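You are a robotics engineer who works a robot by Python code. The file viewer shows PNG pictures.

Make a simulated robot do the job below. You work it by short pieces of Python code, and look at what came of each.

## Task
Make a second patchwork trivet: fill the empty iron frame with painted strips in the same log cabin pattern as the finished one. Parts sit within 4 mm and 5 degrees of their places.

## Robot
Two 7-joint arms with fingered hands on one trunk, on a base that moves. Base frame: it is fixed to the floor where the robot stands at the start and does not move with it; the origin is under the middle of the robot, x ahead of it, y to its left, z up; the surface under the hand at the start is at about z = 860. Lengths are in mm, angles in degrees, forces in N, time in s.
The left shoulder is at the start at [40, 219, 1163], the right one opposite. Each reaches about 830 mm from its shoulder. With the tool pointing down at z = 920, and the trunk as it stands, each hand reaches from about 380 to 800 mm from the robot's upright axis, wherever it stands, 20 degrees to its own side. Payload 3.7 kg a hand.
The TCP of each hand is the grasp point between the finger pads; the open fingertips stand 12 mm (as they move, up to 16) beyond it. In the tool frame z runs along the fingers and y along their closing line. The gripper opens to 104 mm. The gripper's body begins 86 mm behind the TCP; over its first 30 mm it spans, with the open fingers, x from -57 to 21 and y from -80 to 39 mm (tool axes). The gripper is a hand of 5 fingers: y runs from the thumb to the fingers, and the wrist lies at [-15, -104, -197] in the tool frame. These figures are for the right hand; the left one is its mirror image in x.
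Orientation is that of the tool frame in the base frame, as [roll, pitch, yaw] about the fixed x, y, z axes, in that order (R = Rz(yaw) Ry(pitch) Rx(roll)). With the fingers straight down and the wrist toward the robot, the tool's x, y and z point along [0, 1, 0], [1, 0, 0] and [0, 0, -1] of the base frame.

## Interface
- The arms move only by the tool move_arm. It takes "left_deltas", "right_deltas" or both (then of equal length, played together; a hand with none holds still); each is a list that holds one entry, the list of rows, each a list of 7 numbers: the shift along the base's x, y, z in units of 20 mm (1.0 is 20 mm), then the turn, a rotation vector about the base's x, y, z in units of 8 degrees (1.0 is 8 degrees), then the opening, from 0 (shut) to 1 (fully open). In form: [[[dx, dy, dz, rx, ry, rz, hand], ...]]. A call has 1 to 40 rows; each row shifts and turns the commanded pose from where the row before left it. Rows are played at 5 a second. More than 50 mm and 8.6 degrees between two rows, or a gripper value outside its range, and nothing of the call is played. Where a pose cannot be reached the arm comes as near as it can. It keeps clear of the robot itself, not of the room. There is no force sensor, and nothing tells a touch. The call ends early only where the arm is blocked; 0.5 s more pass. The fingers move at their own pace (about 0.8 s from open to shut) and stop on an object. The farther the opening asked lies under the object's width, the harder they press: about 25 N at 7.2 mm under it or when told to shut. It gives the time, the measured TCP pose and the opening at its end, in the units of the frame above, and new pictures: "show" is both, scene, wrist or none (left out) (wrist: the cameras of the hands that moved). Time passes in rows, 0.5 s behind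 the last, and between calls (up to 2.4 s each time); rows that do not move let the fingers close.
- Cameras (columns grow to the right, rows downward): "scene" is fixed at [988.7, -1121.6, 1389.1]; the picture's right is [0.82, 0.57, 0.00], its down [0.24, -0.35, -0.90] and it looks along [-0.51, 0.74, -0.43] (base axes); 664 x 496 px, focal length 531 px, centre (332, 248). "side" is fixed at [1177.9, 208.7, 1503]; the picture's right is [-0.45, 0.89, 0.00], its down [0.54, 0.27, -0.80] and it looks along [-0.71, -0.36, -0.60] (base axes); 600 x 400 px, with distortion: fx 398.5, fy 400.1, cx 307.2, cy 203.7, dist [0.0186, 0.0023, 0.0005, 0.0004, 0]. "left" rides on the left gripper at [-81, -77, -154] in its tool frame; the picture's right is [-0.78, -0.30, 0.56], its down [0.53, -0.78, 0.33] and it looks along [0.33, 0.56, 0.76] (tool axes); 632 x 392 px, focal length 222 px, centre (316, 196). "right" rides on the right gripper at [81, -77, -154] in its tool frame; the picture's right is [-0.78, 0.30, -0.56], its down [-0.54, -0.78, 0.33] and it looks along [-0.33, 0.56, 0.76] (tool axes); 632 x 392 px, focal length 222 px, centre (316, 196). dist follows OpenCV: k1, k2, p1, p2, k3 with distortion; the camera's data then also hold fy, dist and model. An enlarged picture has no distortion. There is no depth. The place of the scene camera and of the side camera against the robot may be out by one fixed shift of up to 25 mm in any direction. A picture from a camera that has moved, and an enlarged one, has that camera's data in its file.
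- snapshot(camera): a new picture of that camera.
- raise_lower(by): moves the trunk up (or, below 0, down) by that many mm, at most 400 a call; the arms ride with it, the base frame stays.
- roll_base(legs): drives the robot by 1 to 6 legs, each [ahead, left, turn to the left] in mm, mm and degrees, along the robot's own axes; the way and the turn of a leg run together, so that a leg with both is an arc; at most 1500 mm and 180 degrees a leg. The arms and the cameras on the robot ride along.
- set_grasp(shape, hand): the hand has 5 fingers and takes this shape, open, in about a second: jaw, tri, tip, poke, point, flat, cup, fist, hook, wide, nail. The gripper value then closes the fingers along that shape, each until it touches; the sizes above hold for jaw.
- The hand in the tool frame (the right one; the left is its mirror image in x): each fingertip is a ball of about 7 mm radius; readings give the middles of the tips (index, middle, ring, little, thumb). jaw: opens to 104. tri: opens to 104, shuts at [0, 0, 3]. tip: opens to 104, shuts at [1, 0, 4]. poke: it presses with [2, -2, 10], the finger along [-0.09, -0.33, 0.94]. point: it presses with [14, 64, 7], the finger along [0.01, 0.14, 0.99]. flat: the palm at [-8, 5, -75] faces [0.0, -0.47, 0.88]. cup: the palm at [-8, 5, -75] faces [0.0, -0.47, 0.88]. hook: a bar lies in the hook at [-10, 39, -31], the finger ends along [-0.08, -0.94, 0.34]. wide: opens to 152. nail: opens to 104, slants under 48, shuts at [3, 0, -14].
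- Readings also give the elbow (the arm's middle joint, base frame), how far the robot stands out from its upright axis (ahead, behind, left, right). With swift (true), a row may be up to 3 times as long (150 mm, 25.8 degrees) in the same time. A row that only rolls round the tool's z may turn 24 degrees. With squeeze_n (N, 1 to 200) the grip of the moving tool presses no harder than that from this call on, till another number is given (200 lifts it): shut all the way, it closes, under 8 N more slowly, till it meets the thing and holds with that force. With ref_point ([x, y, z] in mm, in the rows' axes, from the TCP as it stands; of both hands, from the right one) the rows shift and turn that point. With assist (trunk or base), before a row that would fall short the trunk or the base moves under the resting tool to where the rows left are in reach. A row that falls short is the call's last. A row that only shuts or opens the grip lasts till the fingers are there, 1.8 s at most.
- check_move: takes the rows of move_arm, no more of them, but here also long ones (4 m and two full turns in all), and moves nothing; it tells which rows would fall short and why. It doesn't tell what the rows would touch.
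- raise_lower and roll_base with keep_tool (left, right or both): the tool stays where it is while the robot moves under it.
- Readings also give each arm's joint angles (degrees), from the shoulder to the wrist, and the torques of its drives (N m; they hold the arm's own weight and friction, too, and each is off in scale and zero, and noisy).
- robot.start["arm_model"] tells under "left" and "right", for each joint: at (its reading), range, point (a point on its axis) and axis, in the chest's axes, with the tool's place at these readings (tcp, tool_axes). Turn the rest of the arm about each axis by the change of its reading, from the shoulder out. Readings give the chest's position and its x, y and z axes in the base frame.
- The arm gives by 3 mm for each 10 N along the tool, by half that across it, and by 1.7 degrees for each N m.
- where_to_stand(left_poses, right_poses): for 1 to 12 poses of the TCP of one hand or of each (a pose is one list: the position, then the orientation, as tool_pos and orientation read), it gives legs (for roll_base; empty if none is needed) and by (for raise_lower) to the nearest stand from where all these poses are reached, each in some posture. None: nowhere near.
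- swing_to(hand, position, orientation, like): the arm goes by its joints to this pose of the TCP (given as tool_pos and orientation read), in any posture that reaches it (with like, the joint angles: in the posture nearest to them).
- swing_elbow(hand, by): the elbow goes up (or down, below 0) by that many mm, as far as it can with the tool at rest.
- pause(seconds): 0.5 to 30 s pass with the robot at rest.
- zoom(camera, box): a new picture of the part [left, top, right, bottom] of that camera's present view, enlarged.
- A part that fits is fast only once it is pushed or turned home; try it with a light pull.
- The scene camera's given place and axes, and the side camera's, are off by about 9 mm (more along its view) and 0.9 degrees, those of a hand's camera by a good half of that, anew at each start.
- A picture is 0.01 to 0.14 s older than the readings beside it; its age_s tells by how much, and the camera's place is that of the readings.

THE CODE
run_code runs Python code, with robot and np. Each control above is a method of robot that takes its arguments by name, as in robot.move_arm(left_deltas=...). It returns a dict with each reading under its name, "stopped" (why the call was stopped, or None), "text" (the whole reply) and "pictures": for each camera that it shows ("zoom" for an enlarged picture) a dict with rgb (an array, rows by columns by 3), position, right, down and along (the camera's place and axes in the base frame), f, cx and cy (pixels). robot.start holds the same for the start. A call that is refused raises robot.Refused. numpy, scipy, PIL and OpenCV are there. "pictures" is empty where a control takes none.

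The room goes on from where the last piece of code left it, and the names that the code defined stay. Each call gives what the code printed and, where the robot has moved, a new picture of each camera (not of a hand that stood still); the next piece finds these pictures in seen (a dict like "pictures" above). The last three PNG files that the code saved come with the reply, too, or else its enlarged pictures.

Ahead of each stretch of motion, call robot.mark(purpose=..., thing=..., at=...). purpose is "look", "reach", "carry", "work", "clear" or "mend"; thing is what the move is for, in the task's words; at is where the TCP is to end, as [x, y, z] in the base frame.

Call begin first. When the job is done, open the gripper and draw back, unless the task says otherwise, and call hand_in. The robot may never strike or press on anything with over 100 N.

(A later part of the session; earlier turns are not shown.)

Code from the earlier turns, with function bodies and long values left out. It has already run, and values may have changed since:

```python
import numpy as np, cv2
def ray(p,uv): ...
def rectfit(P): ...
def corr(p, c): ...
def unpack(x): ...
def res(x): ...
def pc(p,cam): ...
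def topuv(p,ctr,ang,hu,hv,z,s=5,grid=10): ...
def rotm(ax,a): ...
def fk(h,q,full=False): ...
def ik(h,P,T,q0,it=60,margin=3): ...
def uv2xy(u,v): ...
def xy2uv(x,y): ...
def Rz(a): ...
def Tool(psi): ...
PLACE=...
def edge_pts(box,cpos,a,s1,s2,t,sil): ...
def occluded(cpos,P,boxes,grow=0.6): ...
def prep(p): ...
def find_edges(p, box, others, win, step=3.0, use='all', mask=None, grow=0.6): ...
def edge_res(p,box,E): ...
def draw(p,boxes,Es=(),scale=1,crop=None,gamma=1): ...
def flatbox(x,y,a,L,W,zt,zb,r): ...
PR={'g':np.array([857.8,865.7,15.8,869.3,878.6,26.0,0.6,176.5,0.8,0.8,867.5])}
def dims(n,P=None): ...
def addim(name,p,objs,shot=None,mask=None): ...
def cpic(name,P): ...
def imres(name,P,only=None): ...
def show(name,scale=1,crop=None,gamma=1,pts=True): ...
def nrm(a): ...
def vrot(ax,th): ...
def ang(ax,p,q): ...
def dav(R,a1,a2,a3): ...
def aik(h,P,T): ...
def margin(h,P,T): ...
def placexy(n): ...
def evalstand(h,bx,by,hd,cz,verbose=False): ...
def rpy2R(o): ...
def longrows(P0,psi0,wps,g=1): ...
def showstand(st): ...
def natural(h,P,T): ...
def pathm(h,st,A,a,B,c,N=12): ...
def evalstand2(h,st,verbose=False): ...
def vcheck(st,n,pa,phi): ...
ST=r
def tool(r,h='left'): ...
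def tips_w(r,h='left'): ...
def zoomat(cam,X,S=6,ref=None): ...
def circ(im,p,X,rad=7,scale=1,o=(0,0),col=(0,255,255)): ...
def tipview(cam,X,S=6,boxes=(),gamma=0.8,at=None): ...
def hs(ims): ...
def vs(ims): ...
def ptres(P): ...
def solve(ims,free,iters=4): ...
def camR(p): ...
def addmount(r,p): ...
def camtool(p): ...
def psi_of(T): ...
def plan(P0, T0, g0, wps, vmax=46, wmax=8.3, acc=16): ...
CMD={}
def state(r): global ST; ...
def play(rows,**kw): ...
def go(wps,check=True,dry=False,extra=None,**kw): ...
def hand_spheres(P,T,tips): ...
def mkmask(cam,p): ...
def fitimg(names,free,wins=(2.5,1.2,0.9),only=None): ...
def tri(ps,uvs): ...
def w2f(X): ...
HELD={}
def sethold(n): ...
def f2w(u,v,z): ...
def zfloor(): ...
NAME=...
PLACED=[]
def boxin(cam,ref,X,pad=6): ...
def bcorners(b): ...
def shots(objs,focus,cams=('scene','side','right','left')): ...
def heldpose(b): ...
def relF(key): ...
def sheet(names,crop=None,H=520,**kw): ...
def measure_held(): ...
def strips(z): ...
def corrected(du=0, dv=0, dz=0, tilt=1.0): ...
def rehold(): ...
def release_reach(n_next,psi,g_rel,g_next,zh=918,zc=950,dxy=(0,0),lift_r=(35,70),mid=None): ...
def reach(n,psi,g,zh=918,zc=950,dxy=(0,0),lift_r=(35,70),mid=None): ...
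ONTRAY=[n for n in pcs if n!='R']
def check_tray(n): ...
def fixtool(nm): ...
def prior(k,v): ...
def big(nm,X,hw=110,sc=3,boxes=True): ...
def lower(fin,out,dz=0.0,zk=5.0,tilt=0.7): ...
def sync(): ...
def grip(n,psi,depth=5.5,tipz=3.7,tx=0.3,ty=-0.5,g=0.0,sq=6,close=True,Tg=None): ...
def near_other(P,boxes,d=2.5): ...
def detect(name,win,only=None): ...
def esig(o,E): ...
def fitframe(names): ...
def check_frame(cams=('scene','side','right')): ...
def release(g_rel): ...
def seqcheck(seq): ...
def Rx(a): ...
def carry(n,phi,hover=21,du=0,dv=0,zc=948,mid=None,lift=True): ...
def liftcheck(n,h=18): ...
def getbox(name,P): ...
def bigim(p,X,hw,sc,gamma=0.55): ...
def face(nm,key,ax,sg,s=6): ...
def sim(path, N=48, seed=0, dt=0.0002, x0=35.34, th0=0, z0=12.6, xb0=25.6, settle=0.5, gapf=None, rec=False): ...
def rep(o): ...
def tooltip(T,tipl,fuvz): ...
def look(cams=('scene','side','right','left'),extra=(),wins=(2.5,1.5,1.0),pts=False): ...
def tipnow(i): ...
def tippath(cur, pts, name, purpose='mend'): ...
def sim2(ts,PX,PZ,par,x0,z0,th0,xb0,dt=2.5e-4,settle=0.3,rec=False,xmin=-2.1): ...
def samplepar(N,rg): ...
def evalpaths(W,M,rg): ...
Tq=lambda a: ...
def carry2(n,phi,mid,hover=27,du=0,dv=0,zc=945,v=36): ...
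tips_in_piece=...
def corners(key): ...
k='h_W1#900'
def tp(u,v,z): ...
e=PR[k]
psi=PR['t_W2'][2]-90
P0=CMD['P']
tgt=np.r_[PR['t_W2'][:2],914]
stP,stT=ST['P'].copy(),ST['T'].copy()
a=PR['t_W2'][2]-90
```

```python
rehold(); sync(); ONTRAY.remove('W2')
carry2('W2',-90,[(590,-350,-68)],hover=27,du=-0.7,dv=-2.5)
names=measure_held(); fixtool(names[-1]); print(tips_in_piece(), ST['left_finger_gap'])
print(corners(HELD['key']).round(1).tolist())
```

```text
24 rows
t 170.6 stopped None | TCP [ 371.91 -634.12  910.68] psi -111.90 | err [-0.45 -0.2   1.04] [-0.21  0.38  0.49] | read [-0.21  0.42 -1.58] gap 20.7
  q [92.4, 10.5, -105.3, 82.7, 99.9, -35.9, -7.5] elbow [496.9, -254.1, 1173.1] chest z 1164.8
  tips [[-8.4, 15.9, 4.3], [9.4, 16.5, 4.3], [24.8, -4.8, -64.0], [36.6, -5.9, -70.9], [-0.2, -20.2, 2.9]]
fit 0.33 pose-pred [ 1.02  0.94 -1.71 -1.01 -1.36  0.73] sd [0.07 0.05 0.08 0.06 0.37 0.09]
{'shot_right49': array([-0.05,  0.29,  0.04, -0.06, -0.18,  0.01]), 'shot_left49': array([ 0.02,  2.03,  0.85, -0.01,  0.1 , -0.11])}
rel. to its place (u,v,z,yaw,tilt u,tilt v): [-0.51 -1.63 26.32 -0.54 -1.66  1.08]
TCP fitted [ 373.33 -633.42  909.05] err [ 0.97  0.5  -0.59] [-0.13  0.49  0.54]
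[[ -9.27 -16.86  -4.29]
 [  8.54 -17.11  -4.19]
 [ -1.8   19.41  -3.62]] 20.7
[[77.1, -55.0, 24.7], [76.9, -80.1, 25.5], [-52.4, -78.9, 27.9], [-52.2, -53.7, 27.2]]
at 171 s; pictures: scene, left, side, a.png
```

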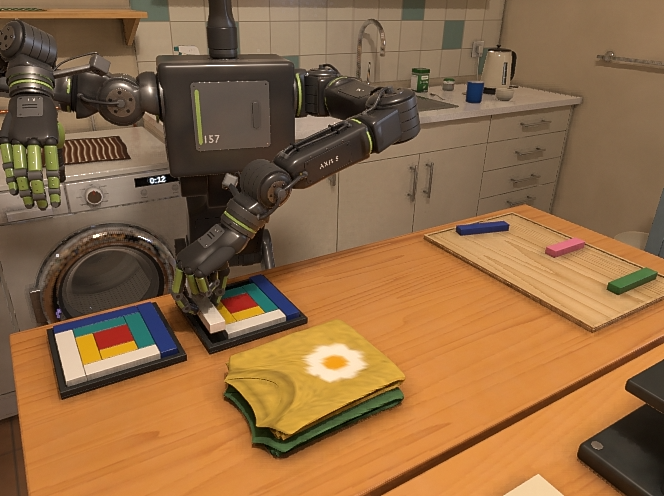

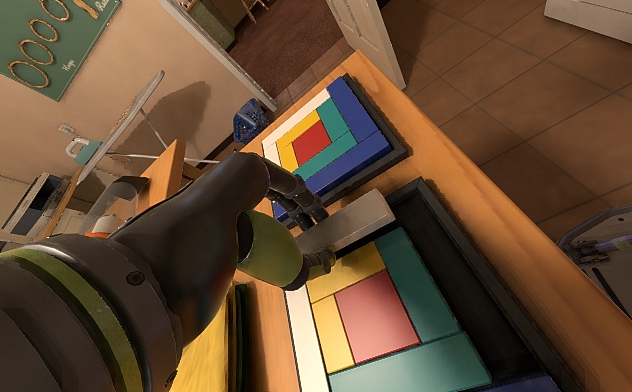

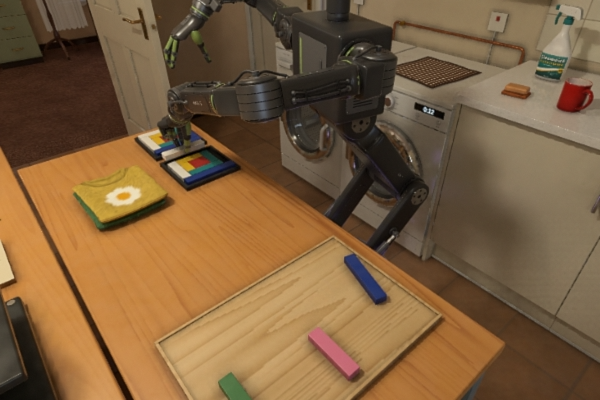

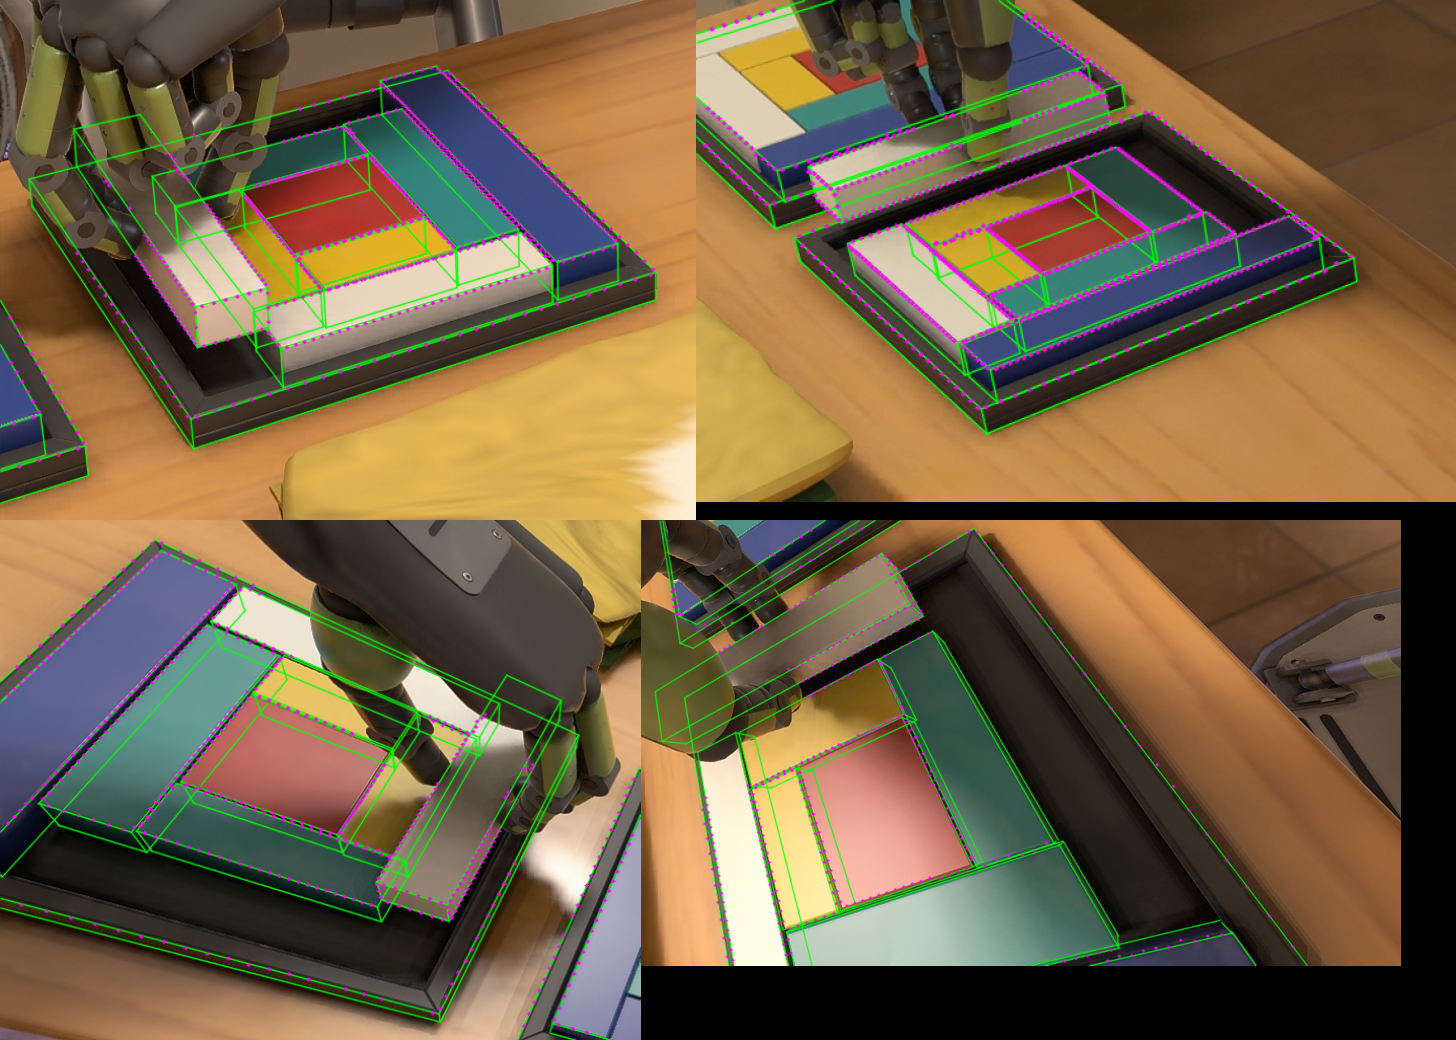

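```python
rehold()
P1,T1=corrected(-0.7,-1.6,20.5,1.0); P2,T2=corrected(-0.7,-1.6,12.2,1.0)
robot.mark(purpose='carry',thing=NAME['W2'],at=P2.round().tolist())
go([dict(p=P1,T=T1,r=4,v=8),dict(p=P2,T=T2,v=6)])
names=measure_held(); fixtool(names[-1]); print(tips_in_piece(), ST['left_finger_gap'], tipnow([4]))
print(corners(HELD['key']).round(1).tolist())
```

```text
4 rows
t 171.8 stopped None | TCP [ 373.03 -633.38  895.83] psi -111.51 | err [1.08 0.63 0.38] [-0.32 -0.08  0.39] | read [-1.63 -0.52 -0.83] gap 21.6
  q [92.4, 9.1, -107.3, 82.3, 97.0, -35.4, -4.9] elbow [493.0, -263.7, 1173.5] chest z 1164.8
  tips [[-8.7, 15.7, 4.5], [9.4, 16.5, 4.3], [24.8, -4.8, -64.0], [36.6, -5.9, -70.9], [-0.2, -20.2, 2.9]]
fit 0.33 pose-pred [ 0.21  0.18 -0.27  0.65 -1.17  1.92] sd [0.07 0.05 0.08 0.07 0.39 0.09]
{'shot_right50': array([-0.11,  0.29, -0.01, -0.04, -0.17, -0.01]), 'shot_left50': array([-0.67,  0.33, -0.09, -0.05,  0.02,  0.11])}
rel. to its place (u,v,z,yaw,tilt u,tilt v): [-0.45 -1.21 12.88  0.51 -1.13  1.33]
TCP fitted [ 373.82 -633.41  896.13] err [1.87 0.6  0.68] [-0.26 -0.17  0.33]
[[ -9.29 -16.61  -4.61]
 [  8.8  -17.29  -3.69]
 [ -1.11  19.34  -2.66]] 21.6 [ 11.41 -46.84  26.46]
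[[76.9, -53.3, 11.1], [77.1, -78.5, 11.6], [-52.1, -79.6, 14.6], [-52.4, -54.4, 14.1]]
at 172 s; pictures: scene, left, side, a.png
```

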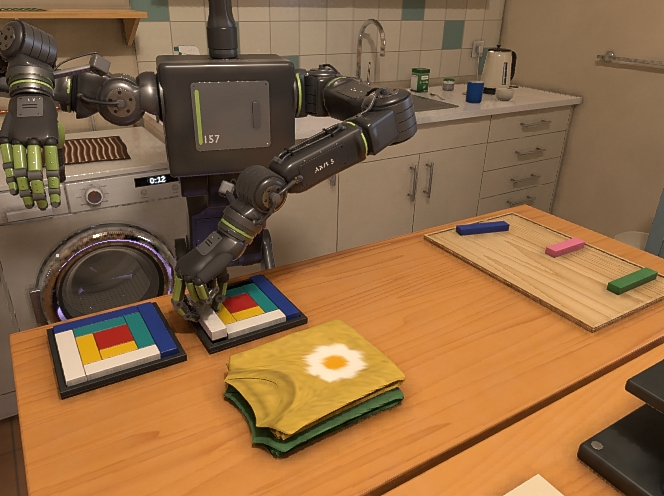

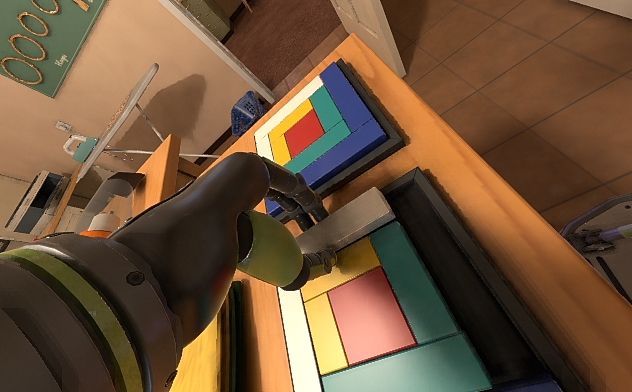

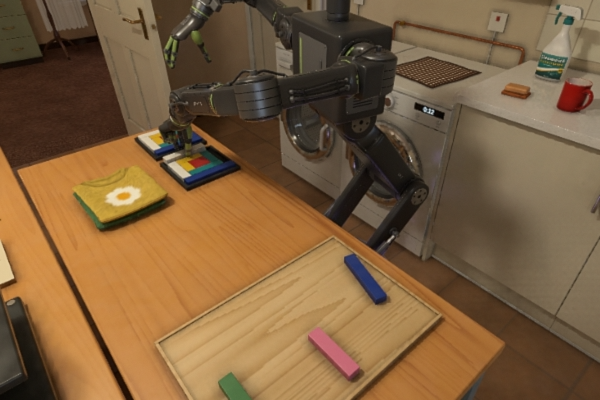

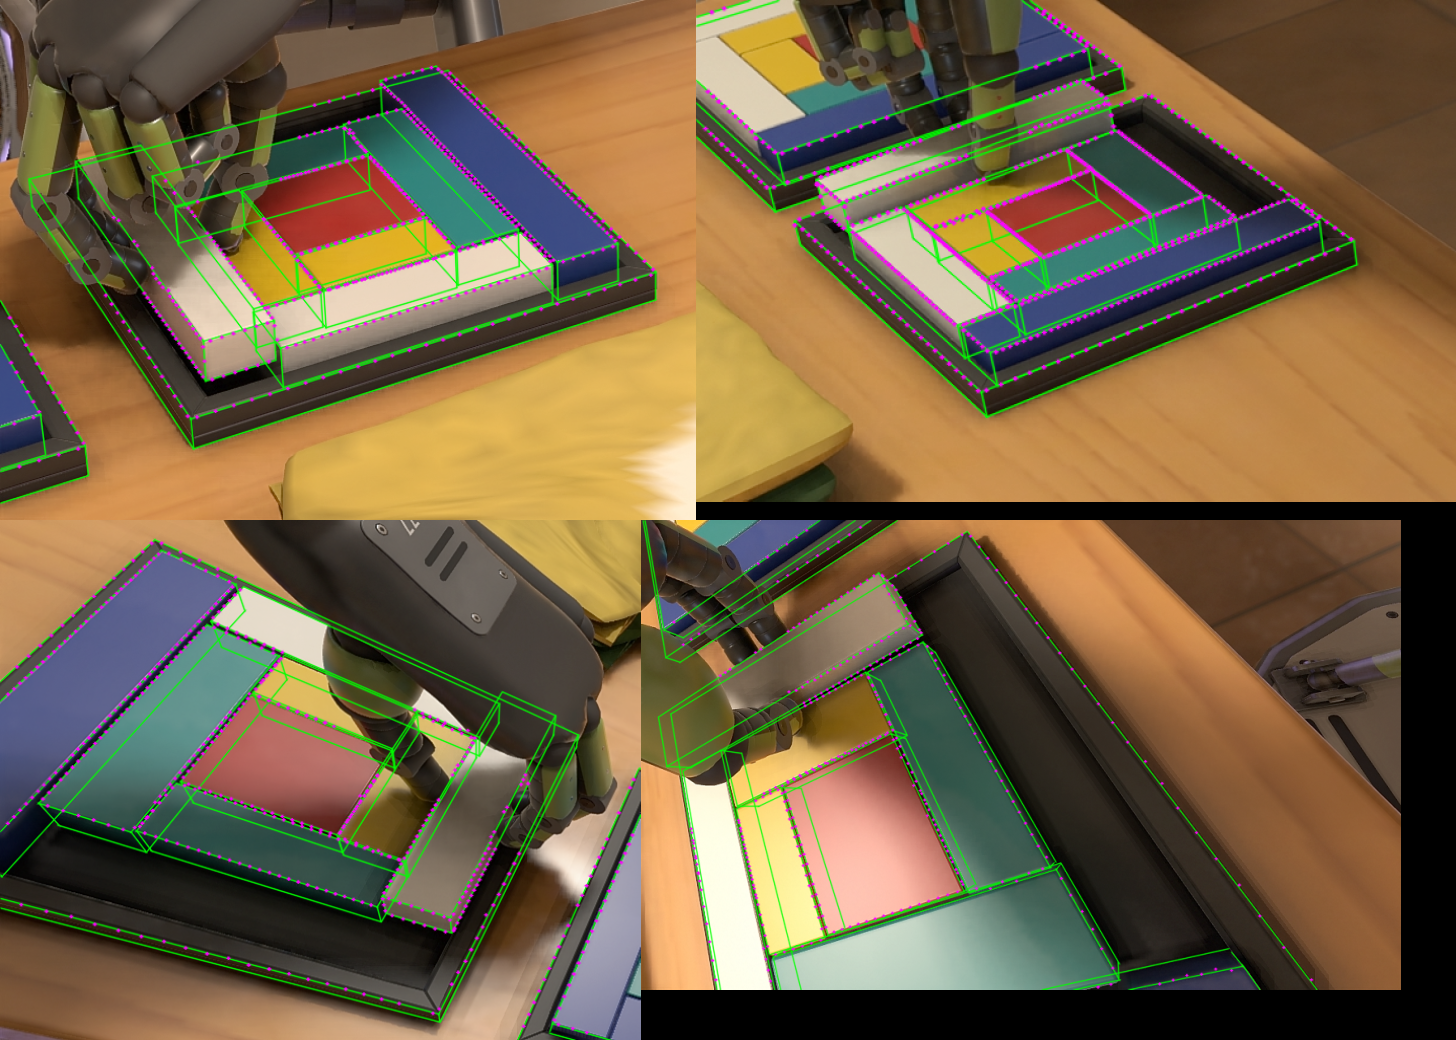

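```python
rehold()
P2,T2=corrected(-0.7,1.1,10.8,0.7)
robot.mark(purpose='carry',thing=NAME['W2'],at=P2.round().tolist())
go([dict(p=P2,T=T2,v=2)])
names=measure_held(); fixtool(names[-1]); print(tips_in_piece(), ST['left_finger_gap'], tipnow([4]))
C=corners(HELD['key']); print(C.round(1).tolist())
if C[:,1].min()>-77.7 and C[:,0].max()<77.9 and C[:,2].max()<15:
    play(release(0.32)); PLACED.remove('W2')
    k='h_W2#901'; c,R,h=getbox(HELD['key'],PR)[:3]; q=w2f(c)
    PR[k]=heldpose((f2w(q[0],q[1],zfloor()+8.8),Rz(np.degrees(np.arctan2(R[1,0],R[0,0])))))
    names=look(extra=[k],wins=(4,2.5,1.5,1.0),pts=True)
    print(relF(k)); print(corners(k).round(1).tolist())
```

```text
5 rows
t 173.1 stopped None | TCP [ 372.54 -631.72  892.93] psi -112.01 | err [ 0.11  0.09 -0.38] [-0.34  0.09  0.4 ] | read [-0.04  1.72  0.77] gap 21.5
  q [92.8, 8.9, -107.7, 82.7, 96.2, -35.8, -4.4] elbow [492.5, -266.4, 1171.1] chest z 1164.9
  tips [[-8.7, 15.7, 4.5], [9.4, 16.5, 4.3], [24.8, -4.8, -64.0], [36.6, -5.9, -70.9], [-0.2, -20.2, 2.9]]
fit 0.32 pose-pred [ 0.98  0.27  2.28 -0.34  0.28  0.04] sd [0.07 0.06 0.08 0.07 0.4  0.09]
{'shot_right51': array([-0.17,  0.3 , -0.04, -0.05, -0.16,  0.01]), 'shot_left51': array([-1.75,  1.14, -1.36,  0.15,  0.09, -0.05])}
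rel. to its place (u,v,z,yaw,tilt u,tilt v): [-1.36  0.58 11.97 -0.25 -0.21  0.65]
TCP fitted [ 373.74 -631.34  894.5 ] err [1.31 0.46 1.19] [-0.36  0.25  0.32]
[[ -9.06 -16.46  -5.21]
 [  9.03 -17.05  -4.31]
 [ -1.04  19.54  -3.5 ]] 21.5 [ 10.76 -44.93  25.01]
[[76.3, -52.2, 11.2], [76.2, -77.4, 11.3], [-53.1, -76.8, 12.8], [-53.0, -51.6, 12.7]]
t 174.1 stopped None | TCP [ 372.61 -631.42  892.56] psi -112.00 | err [ 0.18  0.38 -0.75] [-0.28  0.06  0.41] | read [-0.11  1.62  0.84] gap 32.9
  q [92.8, 8.8, -107.8, 82.7, 96.2, -35.8, -4.4] elbow [492.5, -266.4, 1171.1] chest z 1164.8
  tips [[-8.7, 22.3, 4.3], [7.2, 21.9, 4.5], [24.8, -4.8, -64.0], [36.6, -5.9, -70.9], [0.3, -24.7, 2.6]]
   R [ 0.53 -0.22 -0.02]
   Y1 [0.09 0.23 1.5 ]
   Y2 [-0.49  0.27  0.79]
   T1 [-0.07 -0.07 -0.24]
   B2 [-0.33  0.66  0.14]
   T2 [-0.87 -0.13  0.1 ]
   W1 [0.46 0.11 0.3 ]
   h_W2#901 [ 11.12 -64.99   8.12] -0.64 [-0.34  0.31]
TCP fitted [ 373.67 -630.96  894.35] err [1.24 0.85 1.04] [-0.35  0.07  0.44]
tips [[  2.45 -87.18  23.59]
 [ 18.35 -86.63  23.86]
 [ 10.96 -40.08  25.17]]
[-1.89  0.08 -0.18 -0.65 -0.34  0.32]
[[75.9, -53.2, -0.6], [75.6, -78.4, -0.5], [-53.7, -76.9, 0.3], [-53.4, -51.7, 0.1]]
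at 174 s; pictures: scene, left, side, a.png
```

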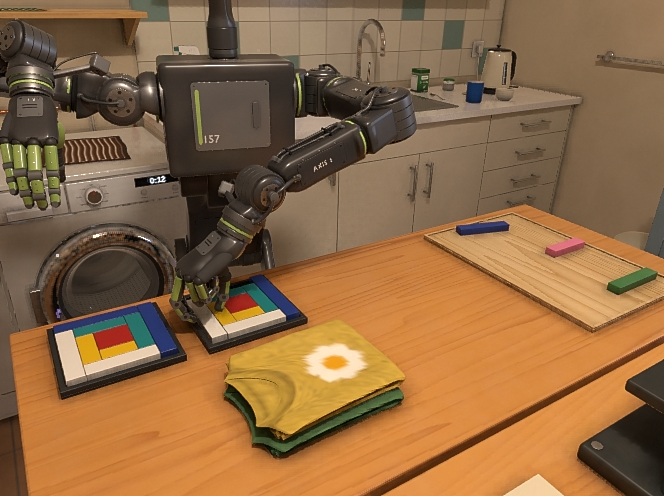

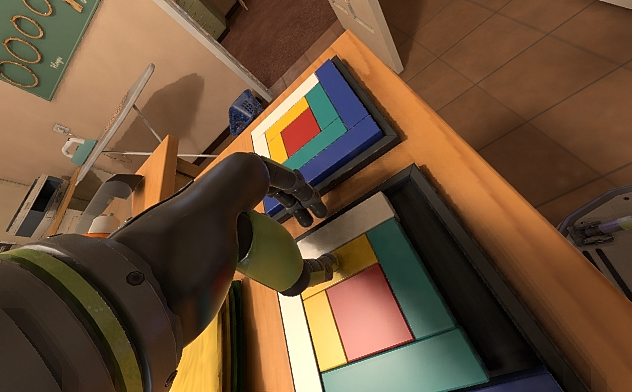

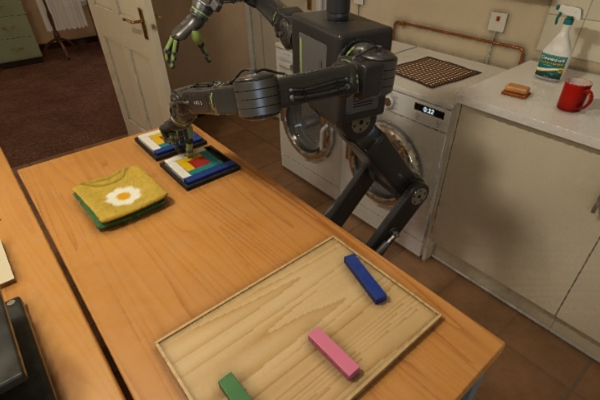

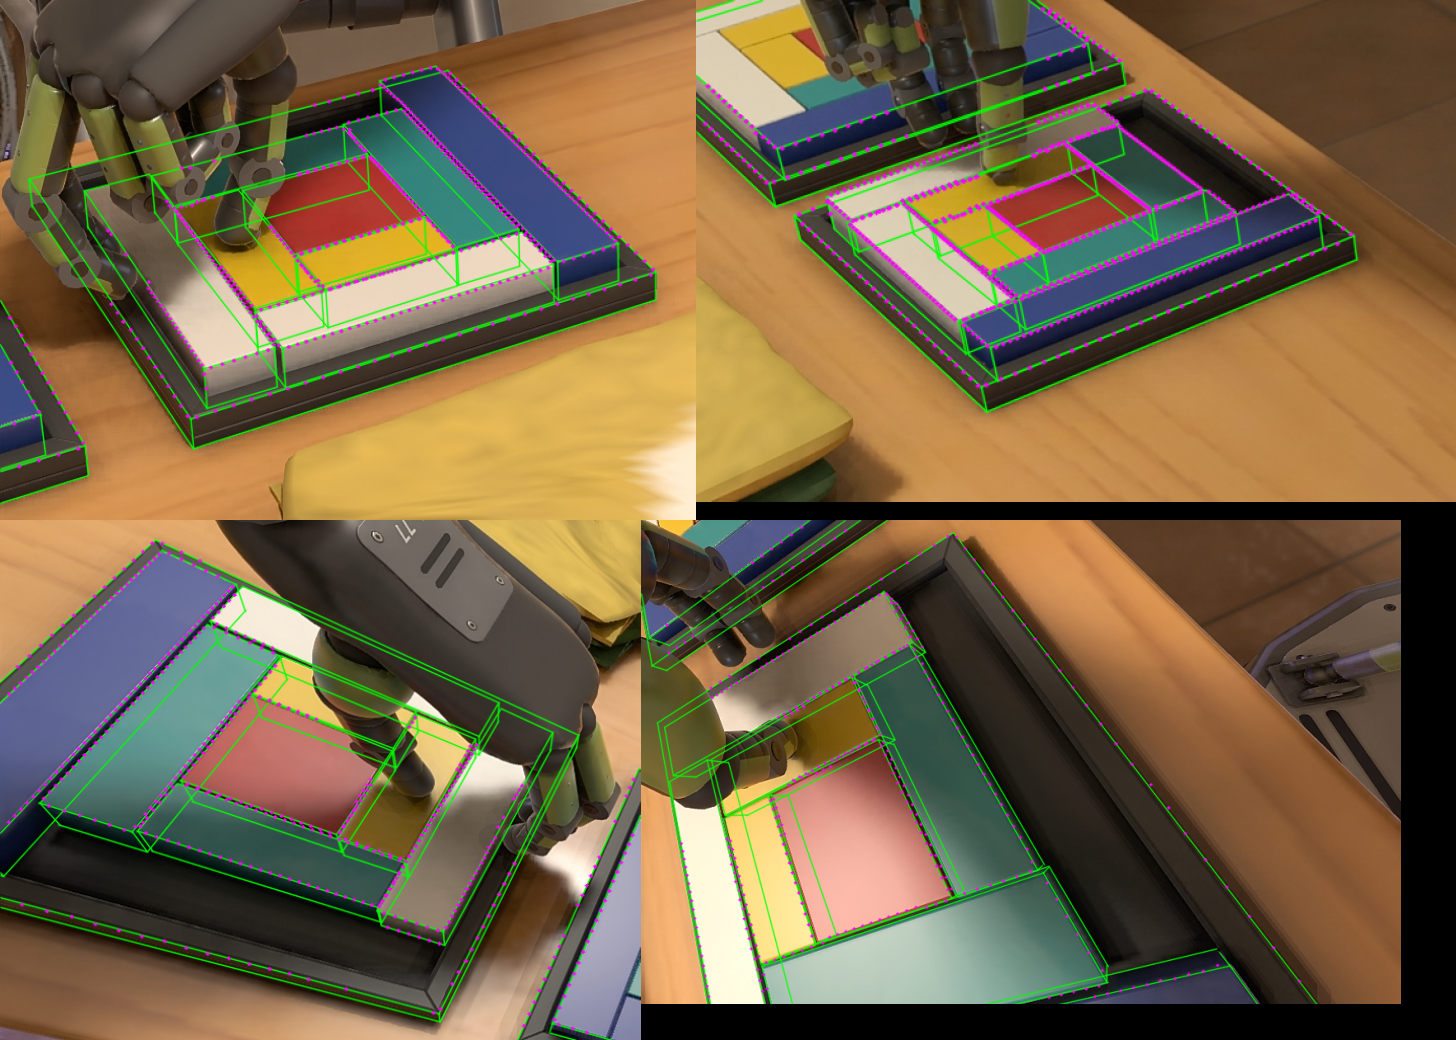

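```python
e=PR[k]; PR['f_W2']=np.array([e[0],e[1],e[3]]); PLACED.append('W2'); print(relF('f_W2'))
psi=PR['t_B1'][2]-90
reach('B1',psi,0.345,zh=914,zc=945,mid=[dict(p=[635,-270,945],r=220,T=Tool(-68),g=0.34)])
names=check_tray('B1')
```

```text
[-1.89  0.08  0.   -0.64  0.    0.  ]
21 rows
t 179.3 stopped None | TCP [599.38  34.91 912.61] psi -38.02 | err [-0.35 -0.1  -1.39] [-0.38 -0.04  0.48] | read [ 0.22  0.29 -0.11] gap 33.9
  q [115.5, 126.9, -110.2, 111.1, 87.3, -60.3, -18.0] elbow [250.8, 201.7, 1084.5] chest z 1166.1
  tips [[-8.4, 24.6, 4.1], [8.1, 23.3, 4.5], [25.4, -6.6, -55.1], [35.7, -8.9, -61.0], [-0.7, -26.2, 3.1]]
fit 0.41 pts 225 moved [ 0.08 -0.35  0.26] shot [-0.46  0.06 -0.35  0.04 -0.02  0.01]
TCP fitted [599.57  35.12 913.18] err [-0.16  0.11 -0.82] [-0.4  -0.08  0.46]
at 179 s; pictures: scene, left, side, a.png
```

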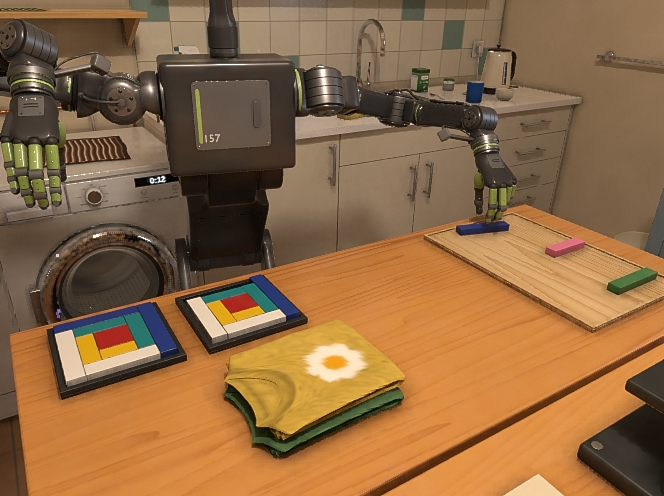

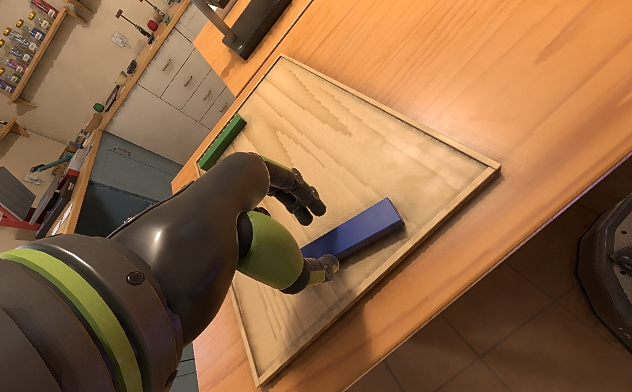

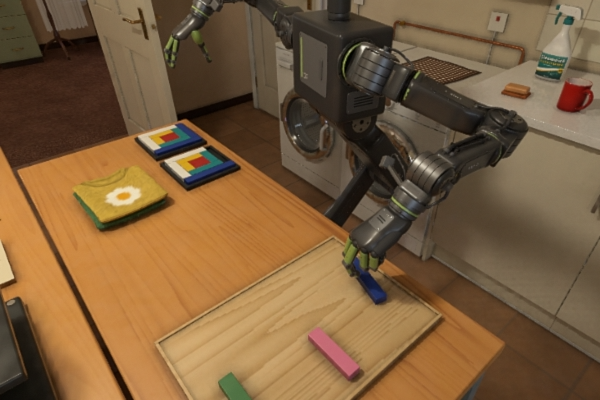

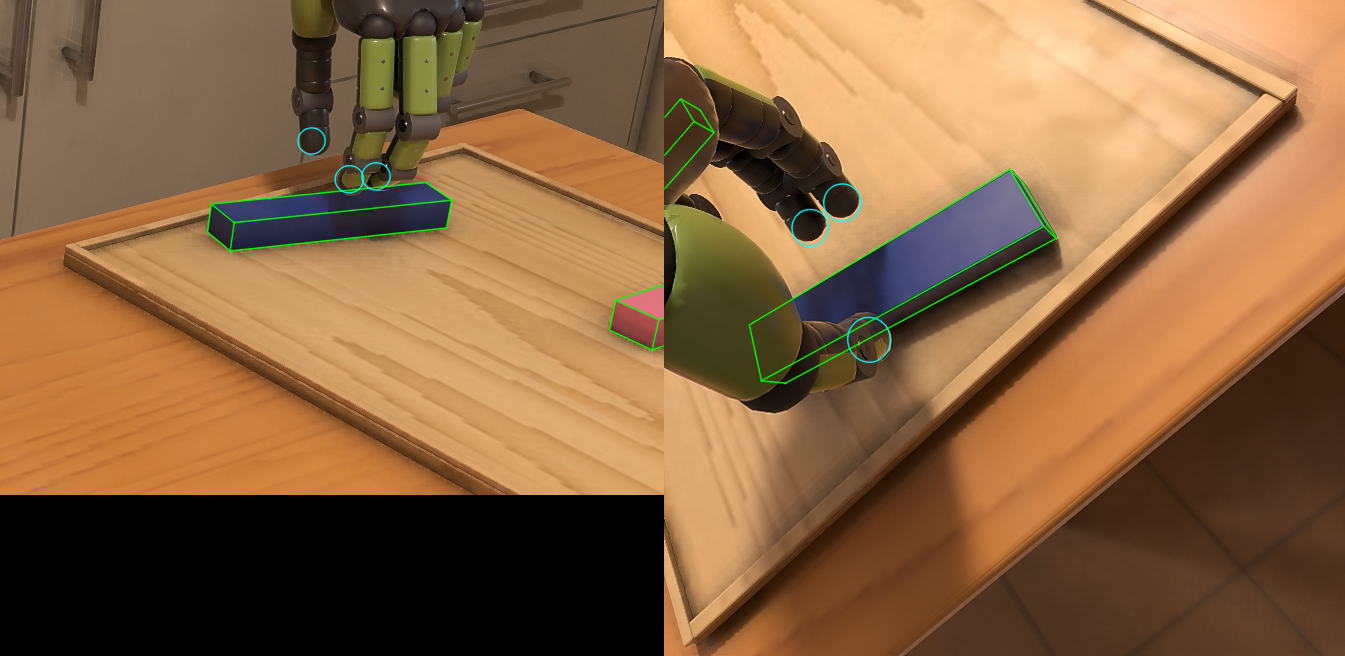

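```python
stP,stT=ST['P'].copy(),ST['T'].copy()
check_frame()
for n in PLACED: print(n,corners('f_'+n)[:,:2].round(1).tolist())
ST['P'],ST['T']=stP,stT
a=PR['t_B1'][2]-90
grip('B1',a,depth=4.8,tipz=3.5,tx=0,ty=-0.6,sq=6,Tg=Tool(a)@Rx(-1.5))
names=liftcheck('B1')
```

```text
frame moved [-0.02 -0.03  0.04]
   R [ 0.46 -0.29  0.4 ]
   Y1 [0.07 0.37 1.77]
   Y2 [ 0.5  -0.05  0.2 ]
   T1 [ 0.16 -0.15 -0.14]
   B2 [-0.35  0.73  0.04]
   T2 [-0.9  -0.15  0.01]
   W1 [ 0.24  0.1  -0.  ]
   W2 [-1.76  0.08 -0.53]
R [[-25.3, 25.1], [25.9, 25.5], [26.3, -25.7], [-25.0, -26.1]]
Y1 [[25.7, 25.6], [50.9, 26.4], [52.5, -24.8], [27.3, -25.6]]
Y2 [[52.1, -26.4], [52.2, -51.6], [-25.1, -51.8], [-25.2, -26.6]]
T1 [[-51.4, 25.5], [-26.2, 25.4], [-26.4, -51.8], [-51.6, -51.8]]
B2 [[77.3, 78.5], [77.3, 53.3], [-78.0, 53.1], [-78.0, 78.3]]
T2 [[50.7, 51.5], [50.7, 26.3], [-52.5, 26.3], [-52.5, 51.5]]
W1 [[77.9, -51.5], [52.7, -51.5], [52.7, 51.7], [77.9, 51.7]]
W2 [[76.0, -53.0], [75.8, -78.2], [-53.5, -77.0], [-53.3, -51.8]]
5 rows
t 181.8 stopped None | TCP [601.16  34.93 885.17] psi -38.03 | err [0.94 0.58 0.68] [ 0.57 -0.11  0.22] | read [-0.36  0.97 -1.37] gap 20.5
  q [116.4, 128.0, -115.3, 110.5, 85.4, -55.3, -19.8] elbow [247.3, 207.6, 1071.7] chest z 1164.8
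  tips [[-8.0, 17.3, 3.8], [9.3, 16.4, 4.2], [25.1, -7.3, -59.4], [35.0, -8.1, -65.9], [0.1, -18.8, 2.6]]
in hand [-0.   -0.69  7.  ]
3 rows
t 182.9 stopped None | TCP [600.68  32.71 902.38] psi -37.99 | err [ 0.46 -1.64 -0.1 ] [ 0.6  -0.16  0.26] | read [0.22 1.59 0.22] gap 20.4
  q [115.4, 127.7, -111.8, 111.5, 86.4, -57.7, -18.7] elbow [245.9, 204.9, 1078.2] chest z 1164.8
  tips [[-8.0, 17.3, 3.8], [9.3, 16.4, 4.2], [24.5, -6.6, -65.1], [37.0, -5.0, -70.2], [0.1, -18.8, 2.6]]
fit 0.47 pose-pred [ 0.34 -0.92  0.23  1.15  1.37 -0.94] sd [0.08 0.11 0.09 0.12 0.39 0.09]
TCP fitted [600.01  33.44 902.31] err [-0.21 -0.91 -0.18] [ 0.62 -0.12  0.28]
tips in piece frame (z from top) [[ -8.5  -17.23  -4.65]
 [  8.81 -16.62  -5.2 ]
 [  0.14  18.76  -5.14]]
at 183 s; pictures: scene, left, side, b.png, a.png
```

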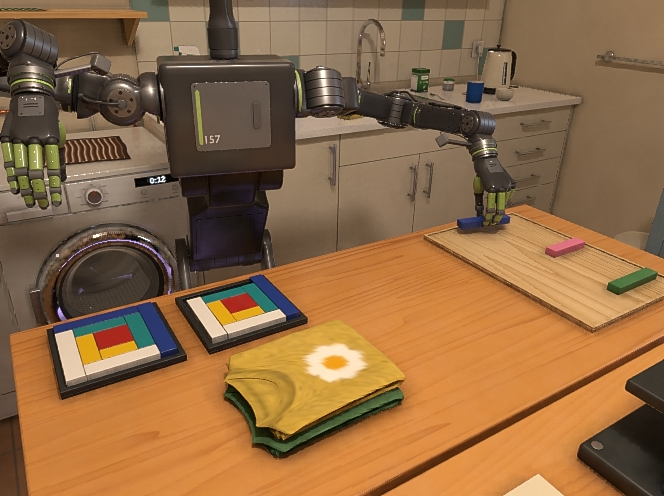

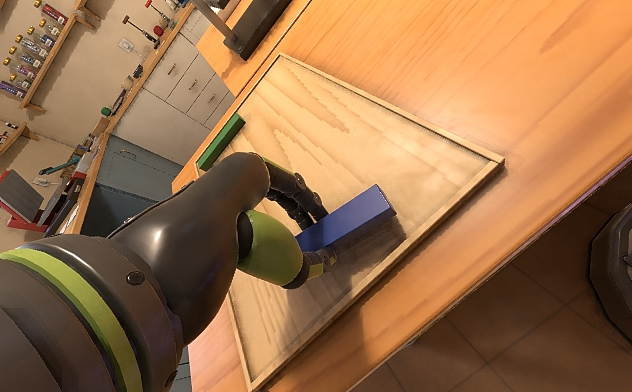

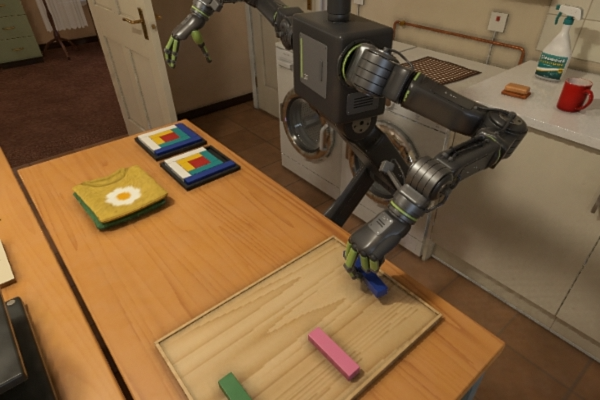

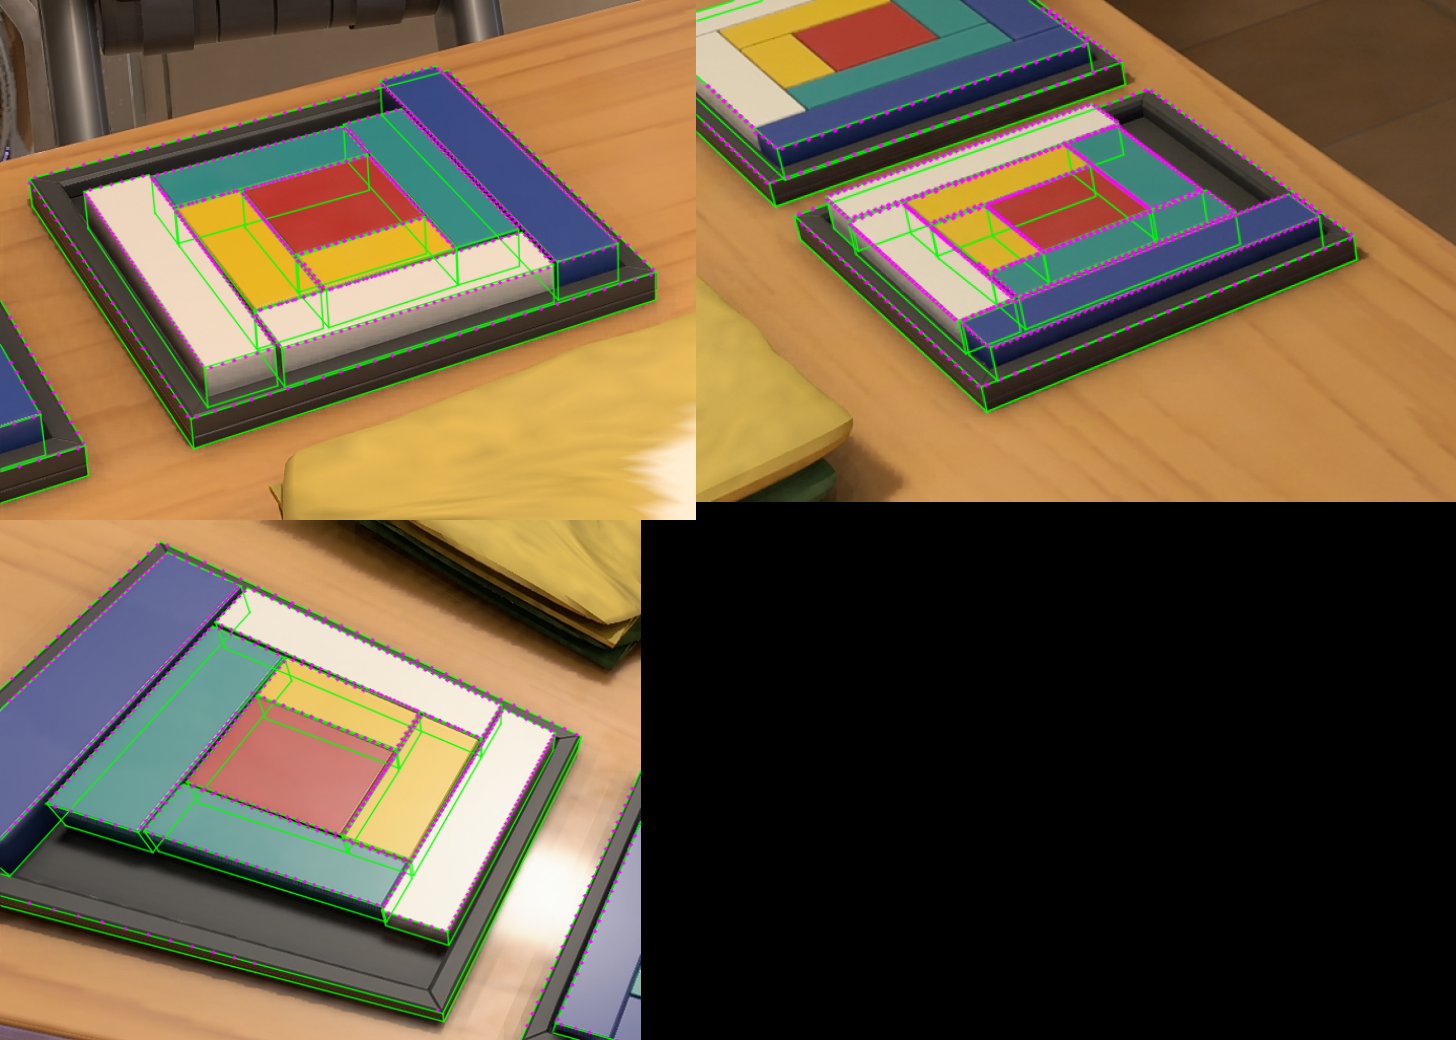

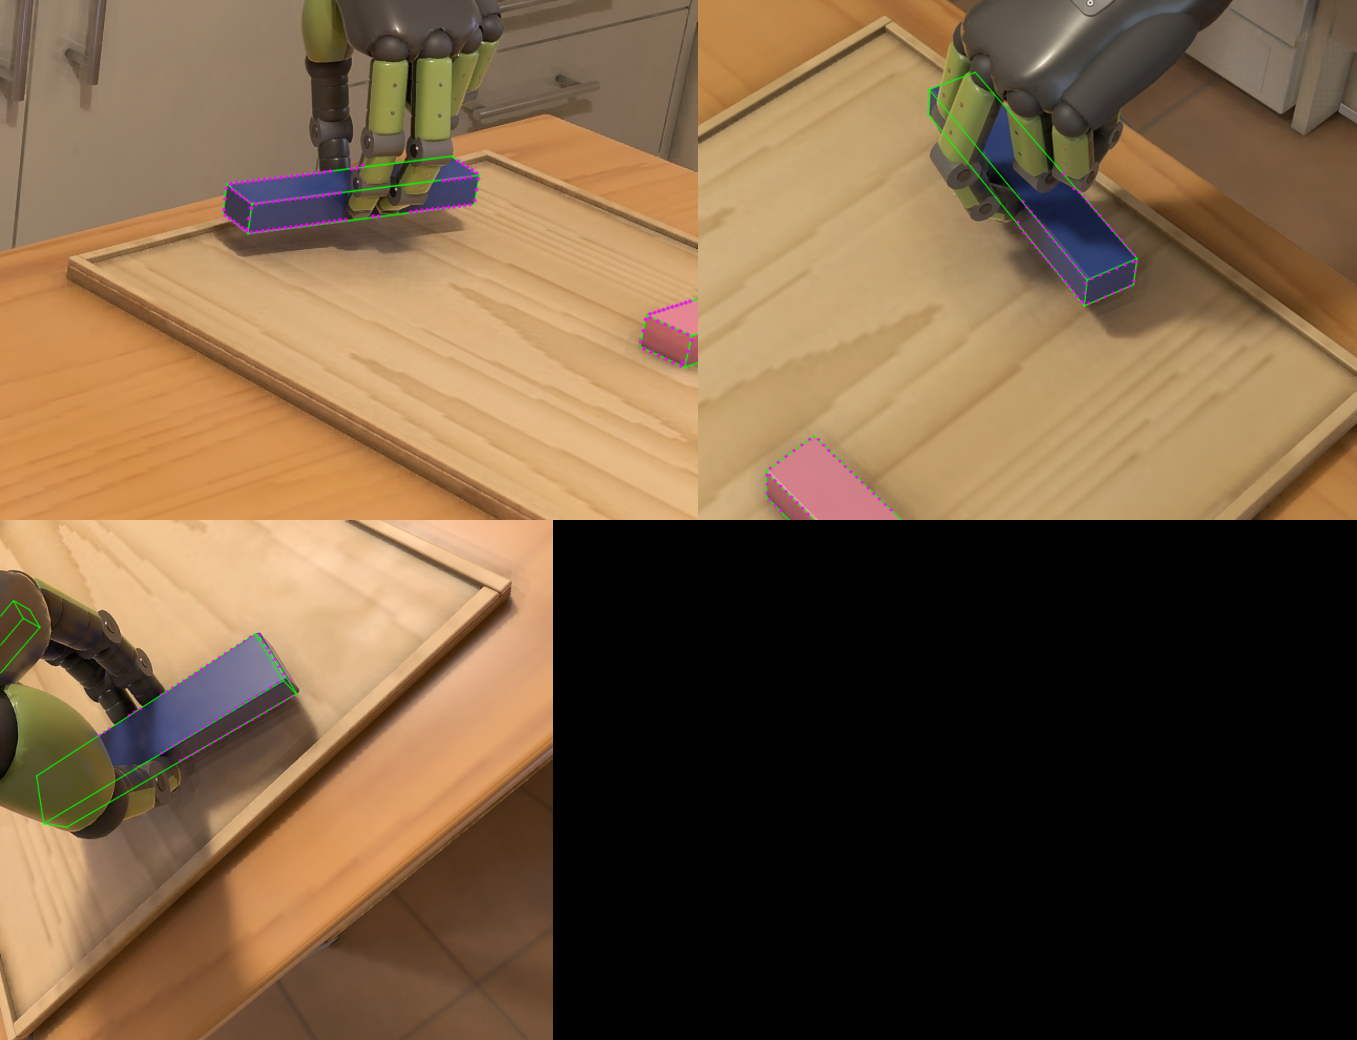

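```python
rehold(); sync(); ONTRAY.remove('B1')
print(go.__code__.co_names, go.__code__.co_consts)
def carrywps(n,phi,mid,hover=27,du=0,dv=0,zc=945,v=36):
    Tn=Tool(PR['F'][2]+phi); u,vv,a=PLACE[n]; pt=PR['g'][5]
    Rp=min((Rz(PR['F'][2]+a+k*180) for k in(0,1)),key=lambda R:np.abs(R@HELD['R'].T-Tn).sum()); Tg=Rp@HELD['R'].T
    cw=f2w(u*pt+du,vv*pt+dv,zfloor()+PR['g'][2]/2+hover); tgt=cw-Tg@HELD['c']; P0=CMD['P']
    return [dict(p=[P0[0],P0[1],zc],r=(30,70),v=18)]+[dict(p=[m[0],m[1],zc],T=Tool(m[2]),r=200,v=v) for m in mid]+[dict(p=[tgt[0],tgt[1],zc],T=Tg,r=(80,25),v=v),dict(p=tgt,v=14)]
w=carrywps('B1',0,[(630,-310,-32)],du=-3.5,dv=0)
r=go(w,dry=True); print(type(r))
```

```text
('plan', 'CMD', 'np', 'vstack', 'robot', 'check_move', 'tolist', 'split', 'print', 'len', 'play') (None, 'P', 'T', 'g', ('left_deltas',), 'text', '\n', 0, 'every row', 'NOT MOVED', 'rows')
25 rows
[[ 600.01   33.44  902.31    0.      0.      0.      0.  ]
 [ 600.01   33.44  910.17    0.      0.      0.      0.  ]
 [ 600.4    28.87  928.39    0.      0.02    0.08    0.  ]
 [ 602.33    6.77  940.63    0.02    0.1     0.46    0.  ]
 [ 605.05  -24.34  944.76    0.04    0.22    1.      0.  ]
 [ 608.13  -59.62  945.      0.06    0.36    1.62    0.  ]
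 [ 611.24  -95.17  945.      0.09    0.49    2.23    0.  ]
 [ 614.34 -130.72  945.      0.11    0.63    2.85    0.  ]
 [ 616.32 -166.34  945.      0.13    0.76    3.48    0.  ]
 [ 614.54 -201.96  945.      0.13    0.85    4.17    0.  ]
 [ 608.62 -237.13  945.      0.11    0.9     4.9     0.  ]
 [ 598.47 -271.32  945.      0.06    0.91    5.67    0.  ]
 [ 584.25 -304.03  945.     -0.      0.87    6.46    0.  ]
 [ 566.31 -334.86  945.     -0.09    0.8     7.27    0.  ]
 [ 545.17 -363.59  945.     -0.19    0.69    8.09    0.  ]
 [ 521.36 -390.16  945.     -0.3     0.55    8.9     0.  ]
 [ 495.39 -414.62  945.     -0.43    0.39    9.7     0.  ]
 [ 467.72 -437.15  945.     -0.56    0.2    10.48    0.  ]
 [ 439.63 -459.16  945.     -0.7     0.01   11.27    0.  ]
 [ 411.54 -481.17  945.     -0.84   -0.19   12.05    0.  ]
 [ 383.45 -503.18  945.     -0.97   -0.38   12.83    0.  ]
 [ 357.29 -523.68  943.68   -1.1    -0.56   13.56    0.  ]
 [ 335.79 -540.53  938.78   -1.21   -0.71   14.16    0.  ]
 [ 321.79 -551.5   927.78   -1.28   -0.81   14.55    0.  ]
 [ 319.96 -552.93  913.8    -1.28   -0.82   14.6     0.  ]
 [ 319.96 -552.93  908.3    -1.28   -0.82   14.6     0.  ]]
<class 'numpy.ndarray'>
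at 183 s; pictures: scene, side
```

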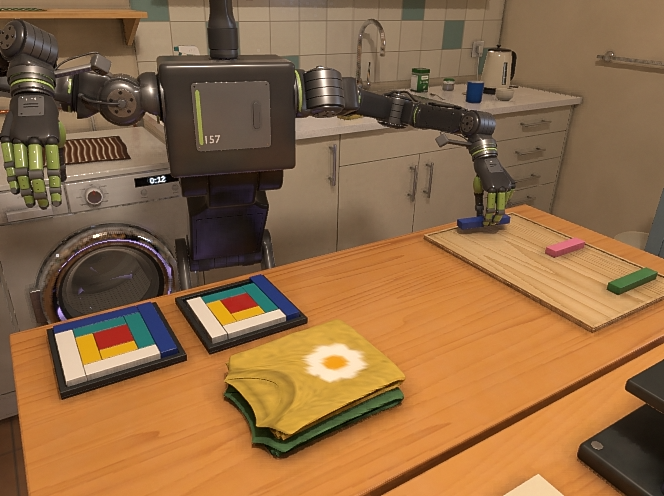

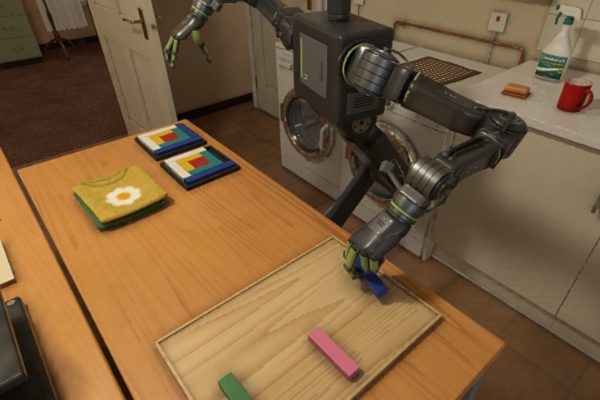

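```python
carry2('B1',0,[(630,-310,-32)],hover=27,du=-3.5,dv=0)
names=measure_held(); fixtool(names[-1]); print(tips_in_piece(), ST['left_finger_gap'])
print(corners(HELD['key']).round(1).tolist())
```

```text
25 rows
t 189.0 stopped None | TCP [ 319.62 -550.14  908.71] psi -23.44 | err [-0.34  2.79  0.41] [-0.6   0.11 -0.11] | read [0.78 0.84 1.59] gap 19.3
  q [90.3, -2.8, -102.2, 108.0, 53.2, -100.5, 124.5] elbow [453.7, -314.3, 1161.4] chest z 1164.2
  tips [[-9.4, 16.5, 3.5], [8.8, 17.6, 3.3], [25.4, -3.2, -64.7], [37.0, -5.0, -70.2], [0.5, -18.3, 2.6]]
fit 0.28 pose-pred [ 0.59 -1.52  0.05 -2.52  0.6   0.52] sd [0.07 0.06 0.08 0.08 0.35 0.08]
{'shot_right56': array([ 1.31,  0.57, -0.04,  0.13, -0.09, -0.14]), 'shot_left56': array([-0.42, -0.37,  0.34,  0.11, -0.06,  0.02])}
rel. to its place (u,v,z,yaw,tilt u,tilt v): [-3.74  1.2  27.46 -2.62 -1.07  0.52]
TCP fitted [ 320.61 -550.31  909.04] err [0.65 2.62 0.74] [-0.61 -0.01 -0.16]
[[ -7.82 -16.55  -3.95]
 [ 10.4  -17.13  -3.63]
 [  1.11  18.5   -5.05]] 19.3
[[-78.5, 53.2, 26.3], [-53.3, 52.0, 26.1], [-59.3, -77.1, 28.6], [-84.4, -76.0, 28.8]]
at 189 s; pictures: scene, left, side, a.png
```

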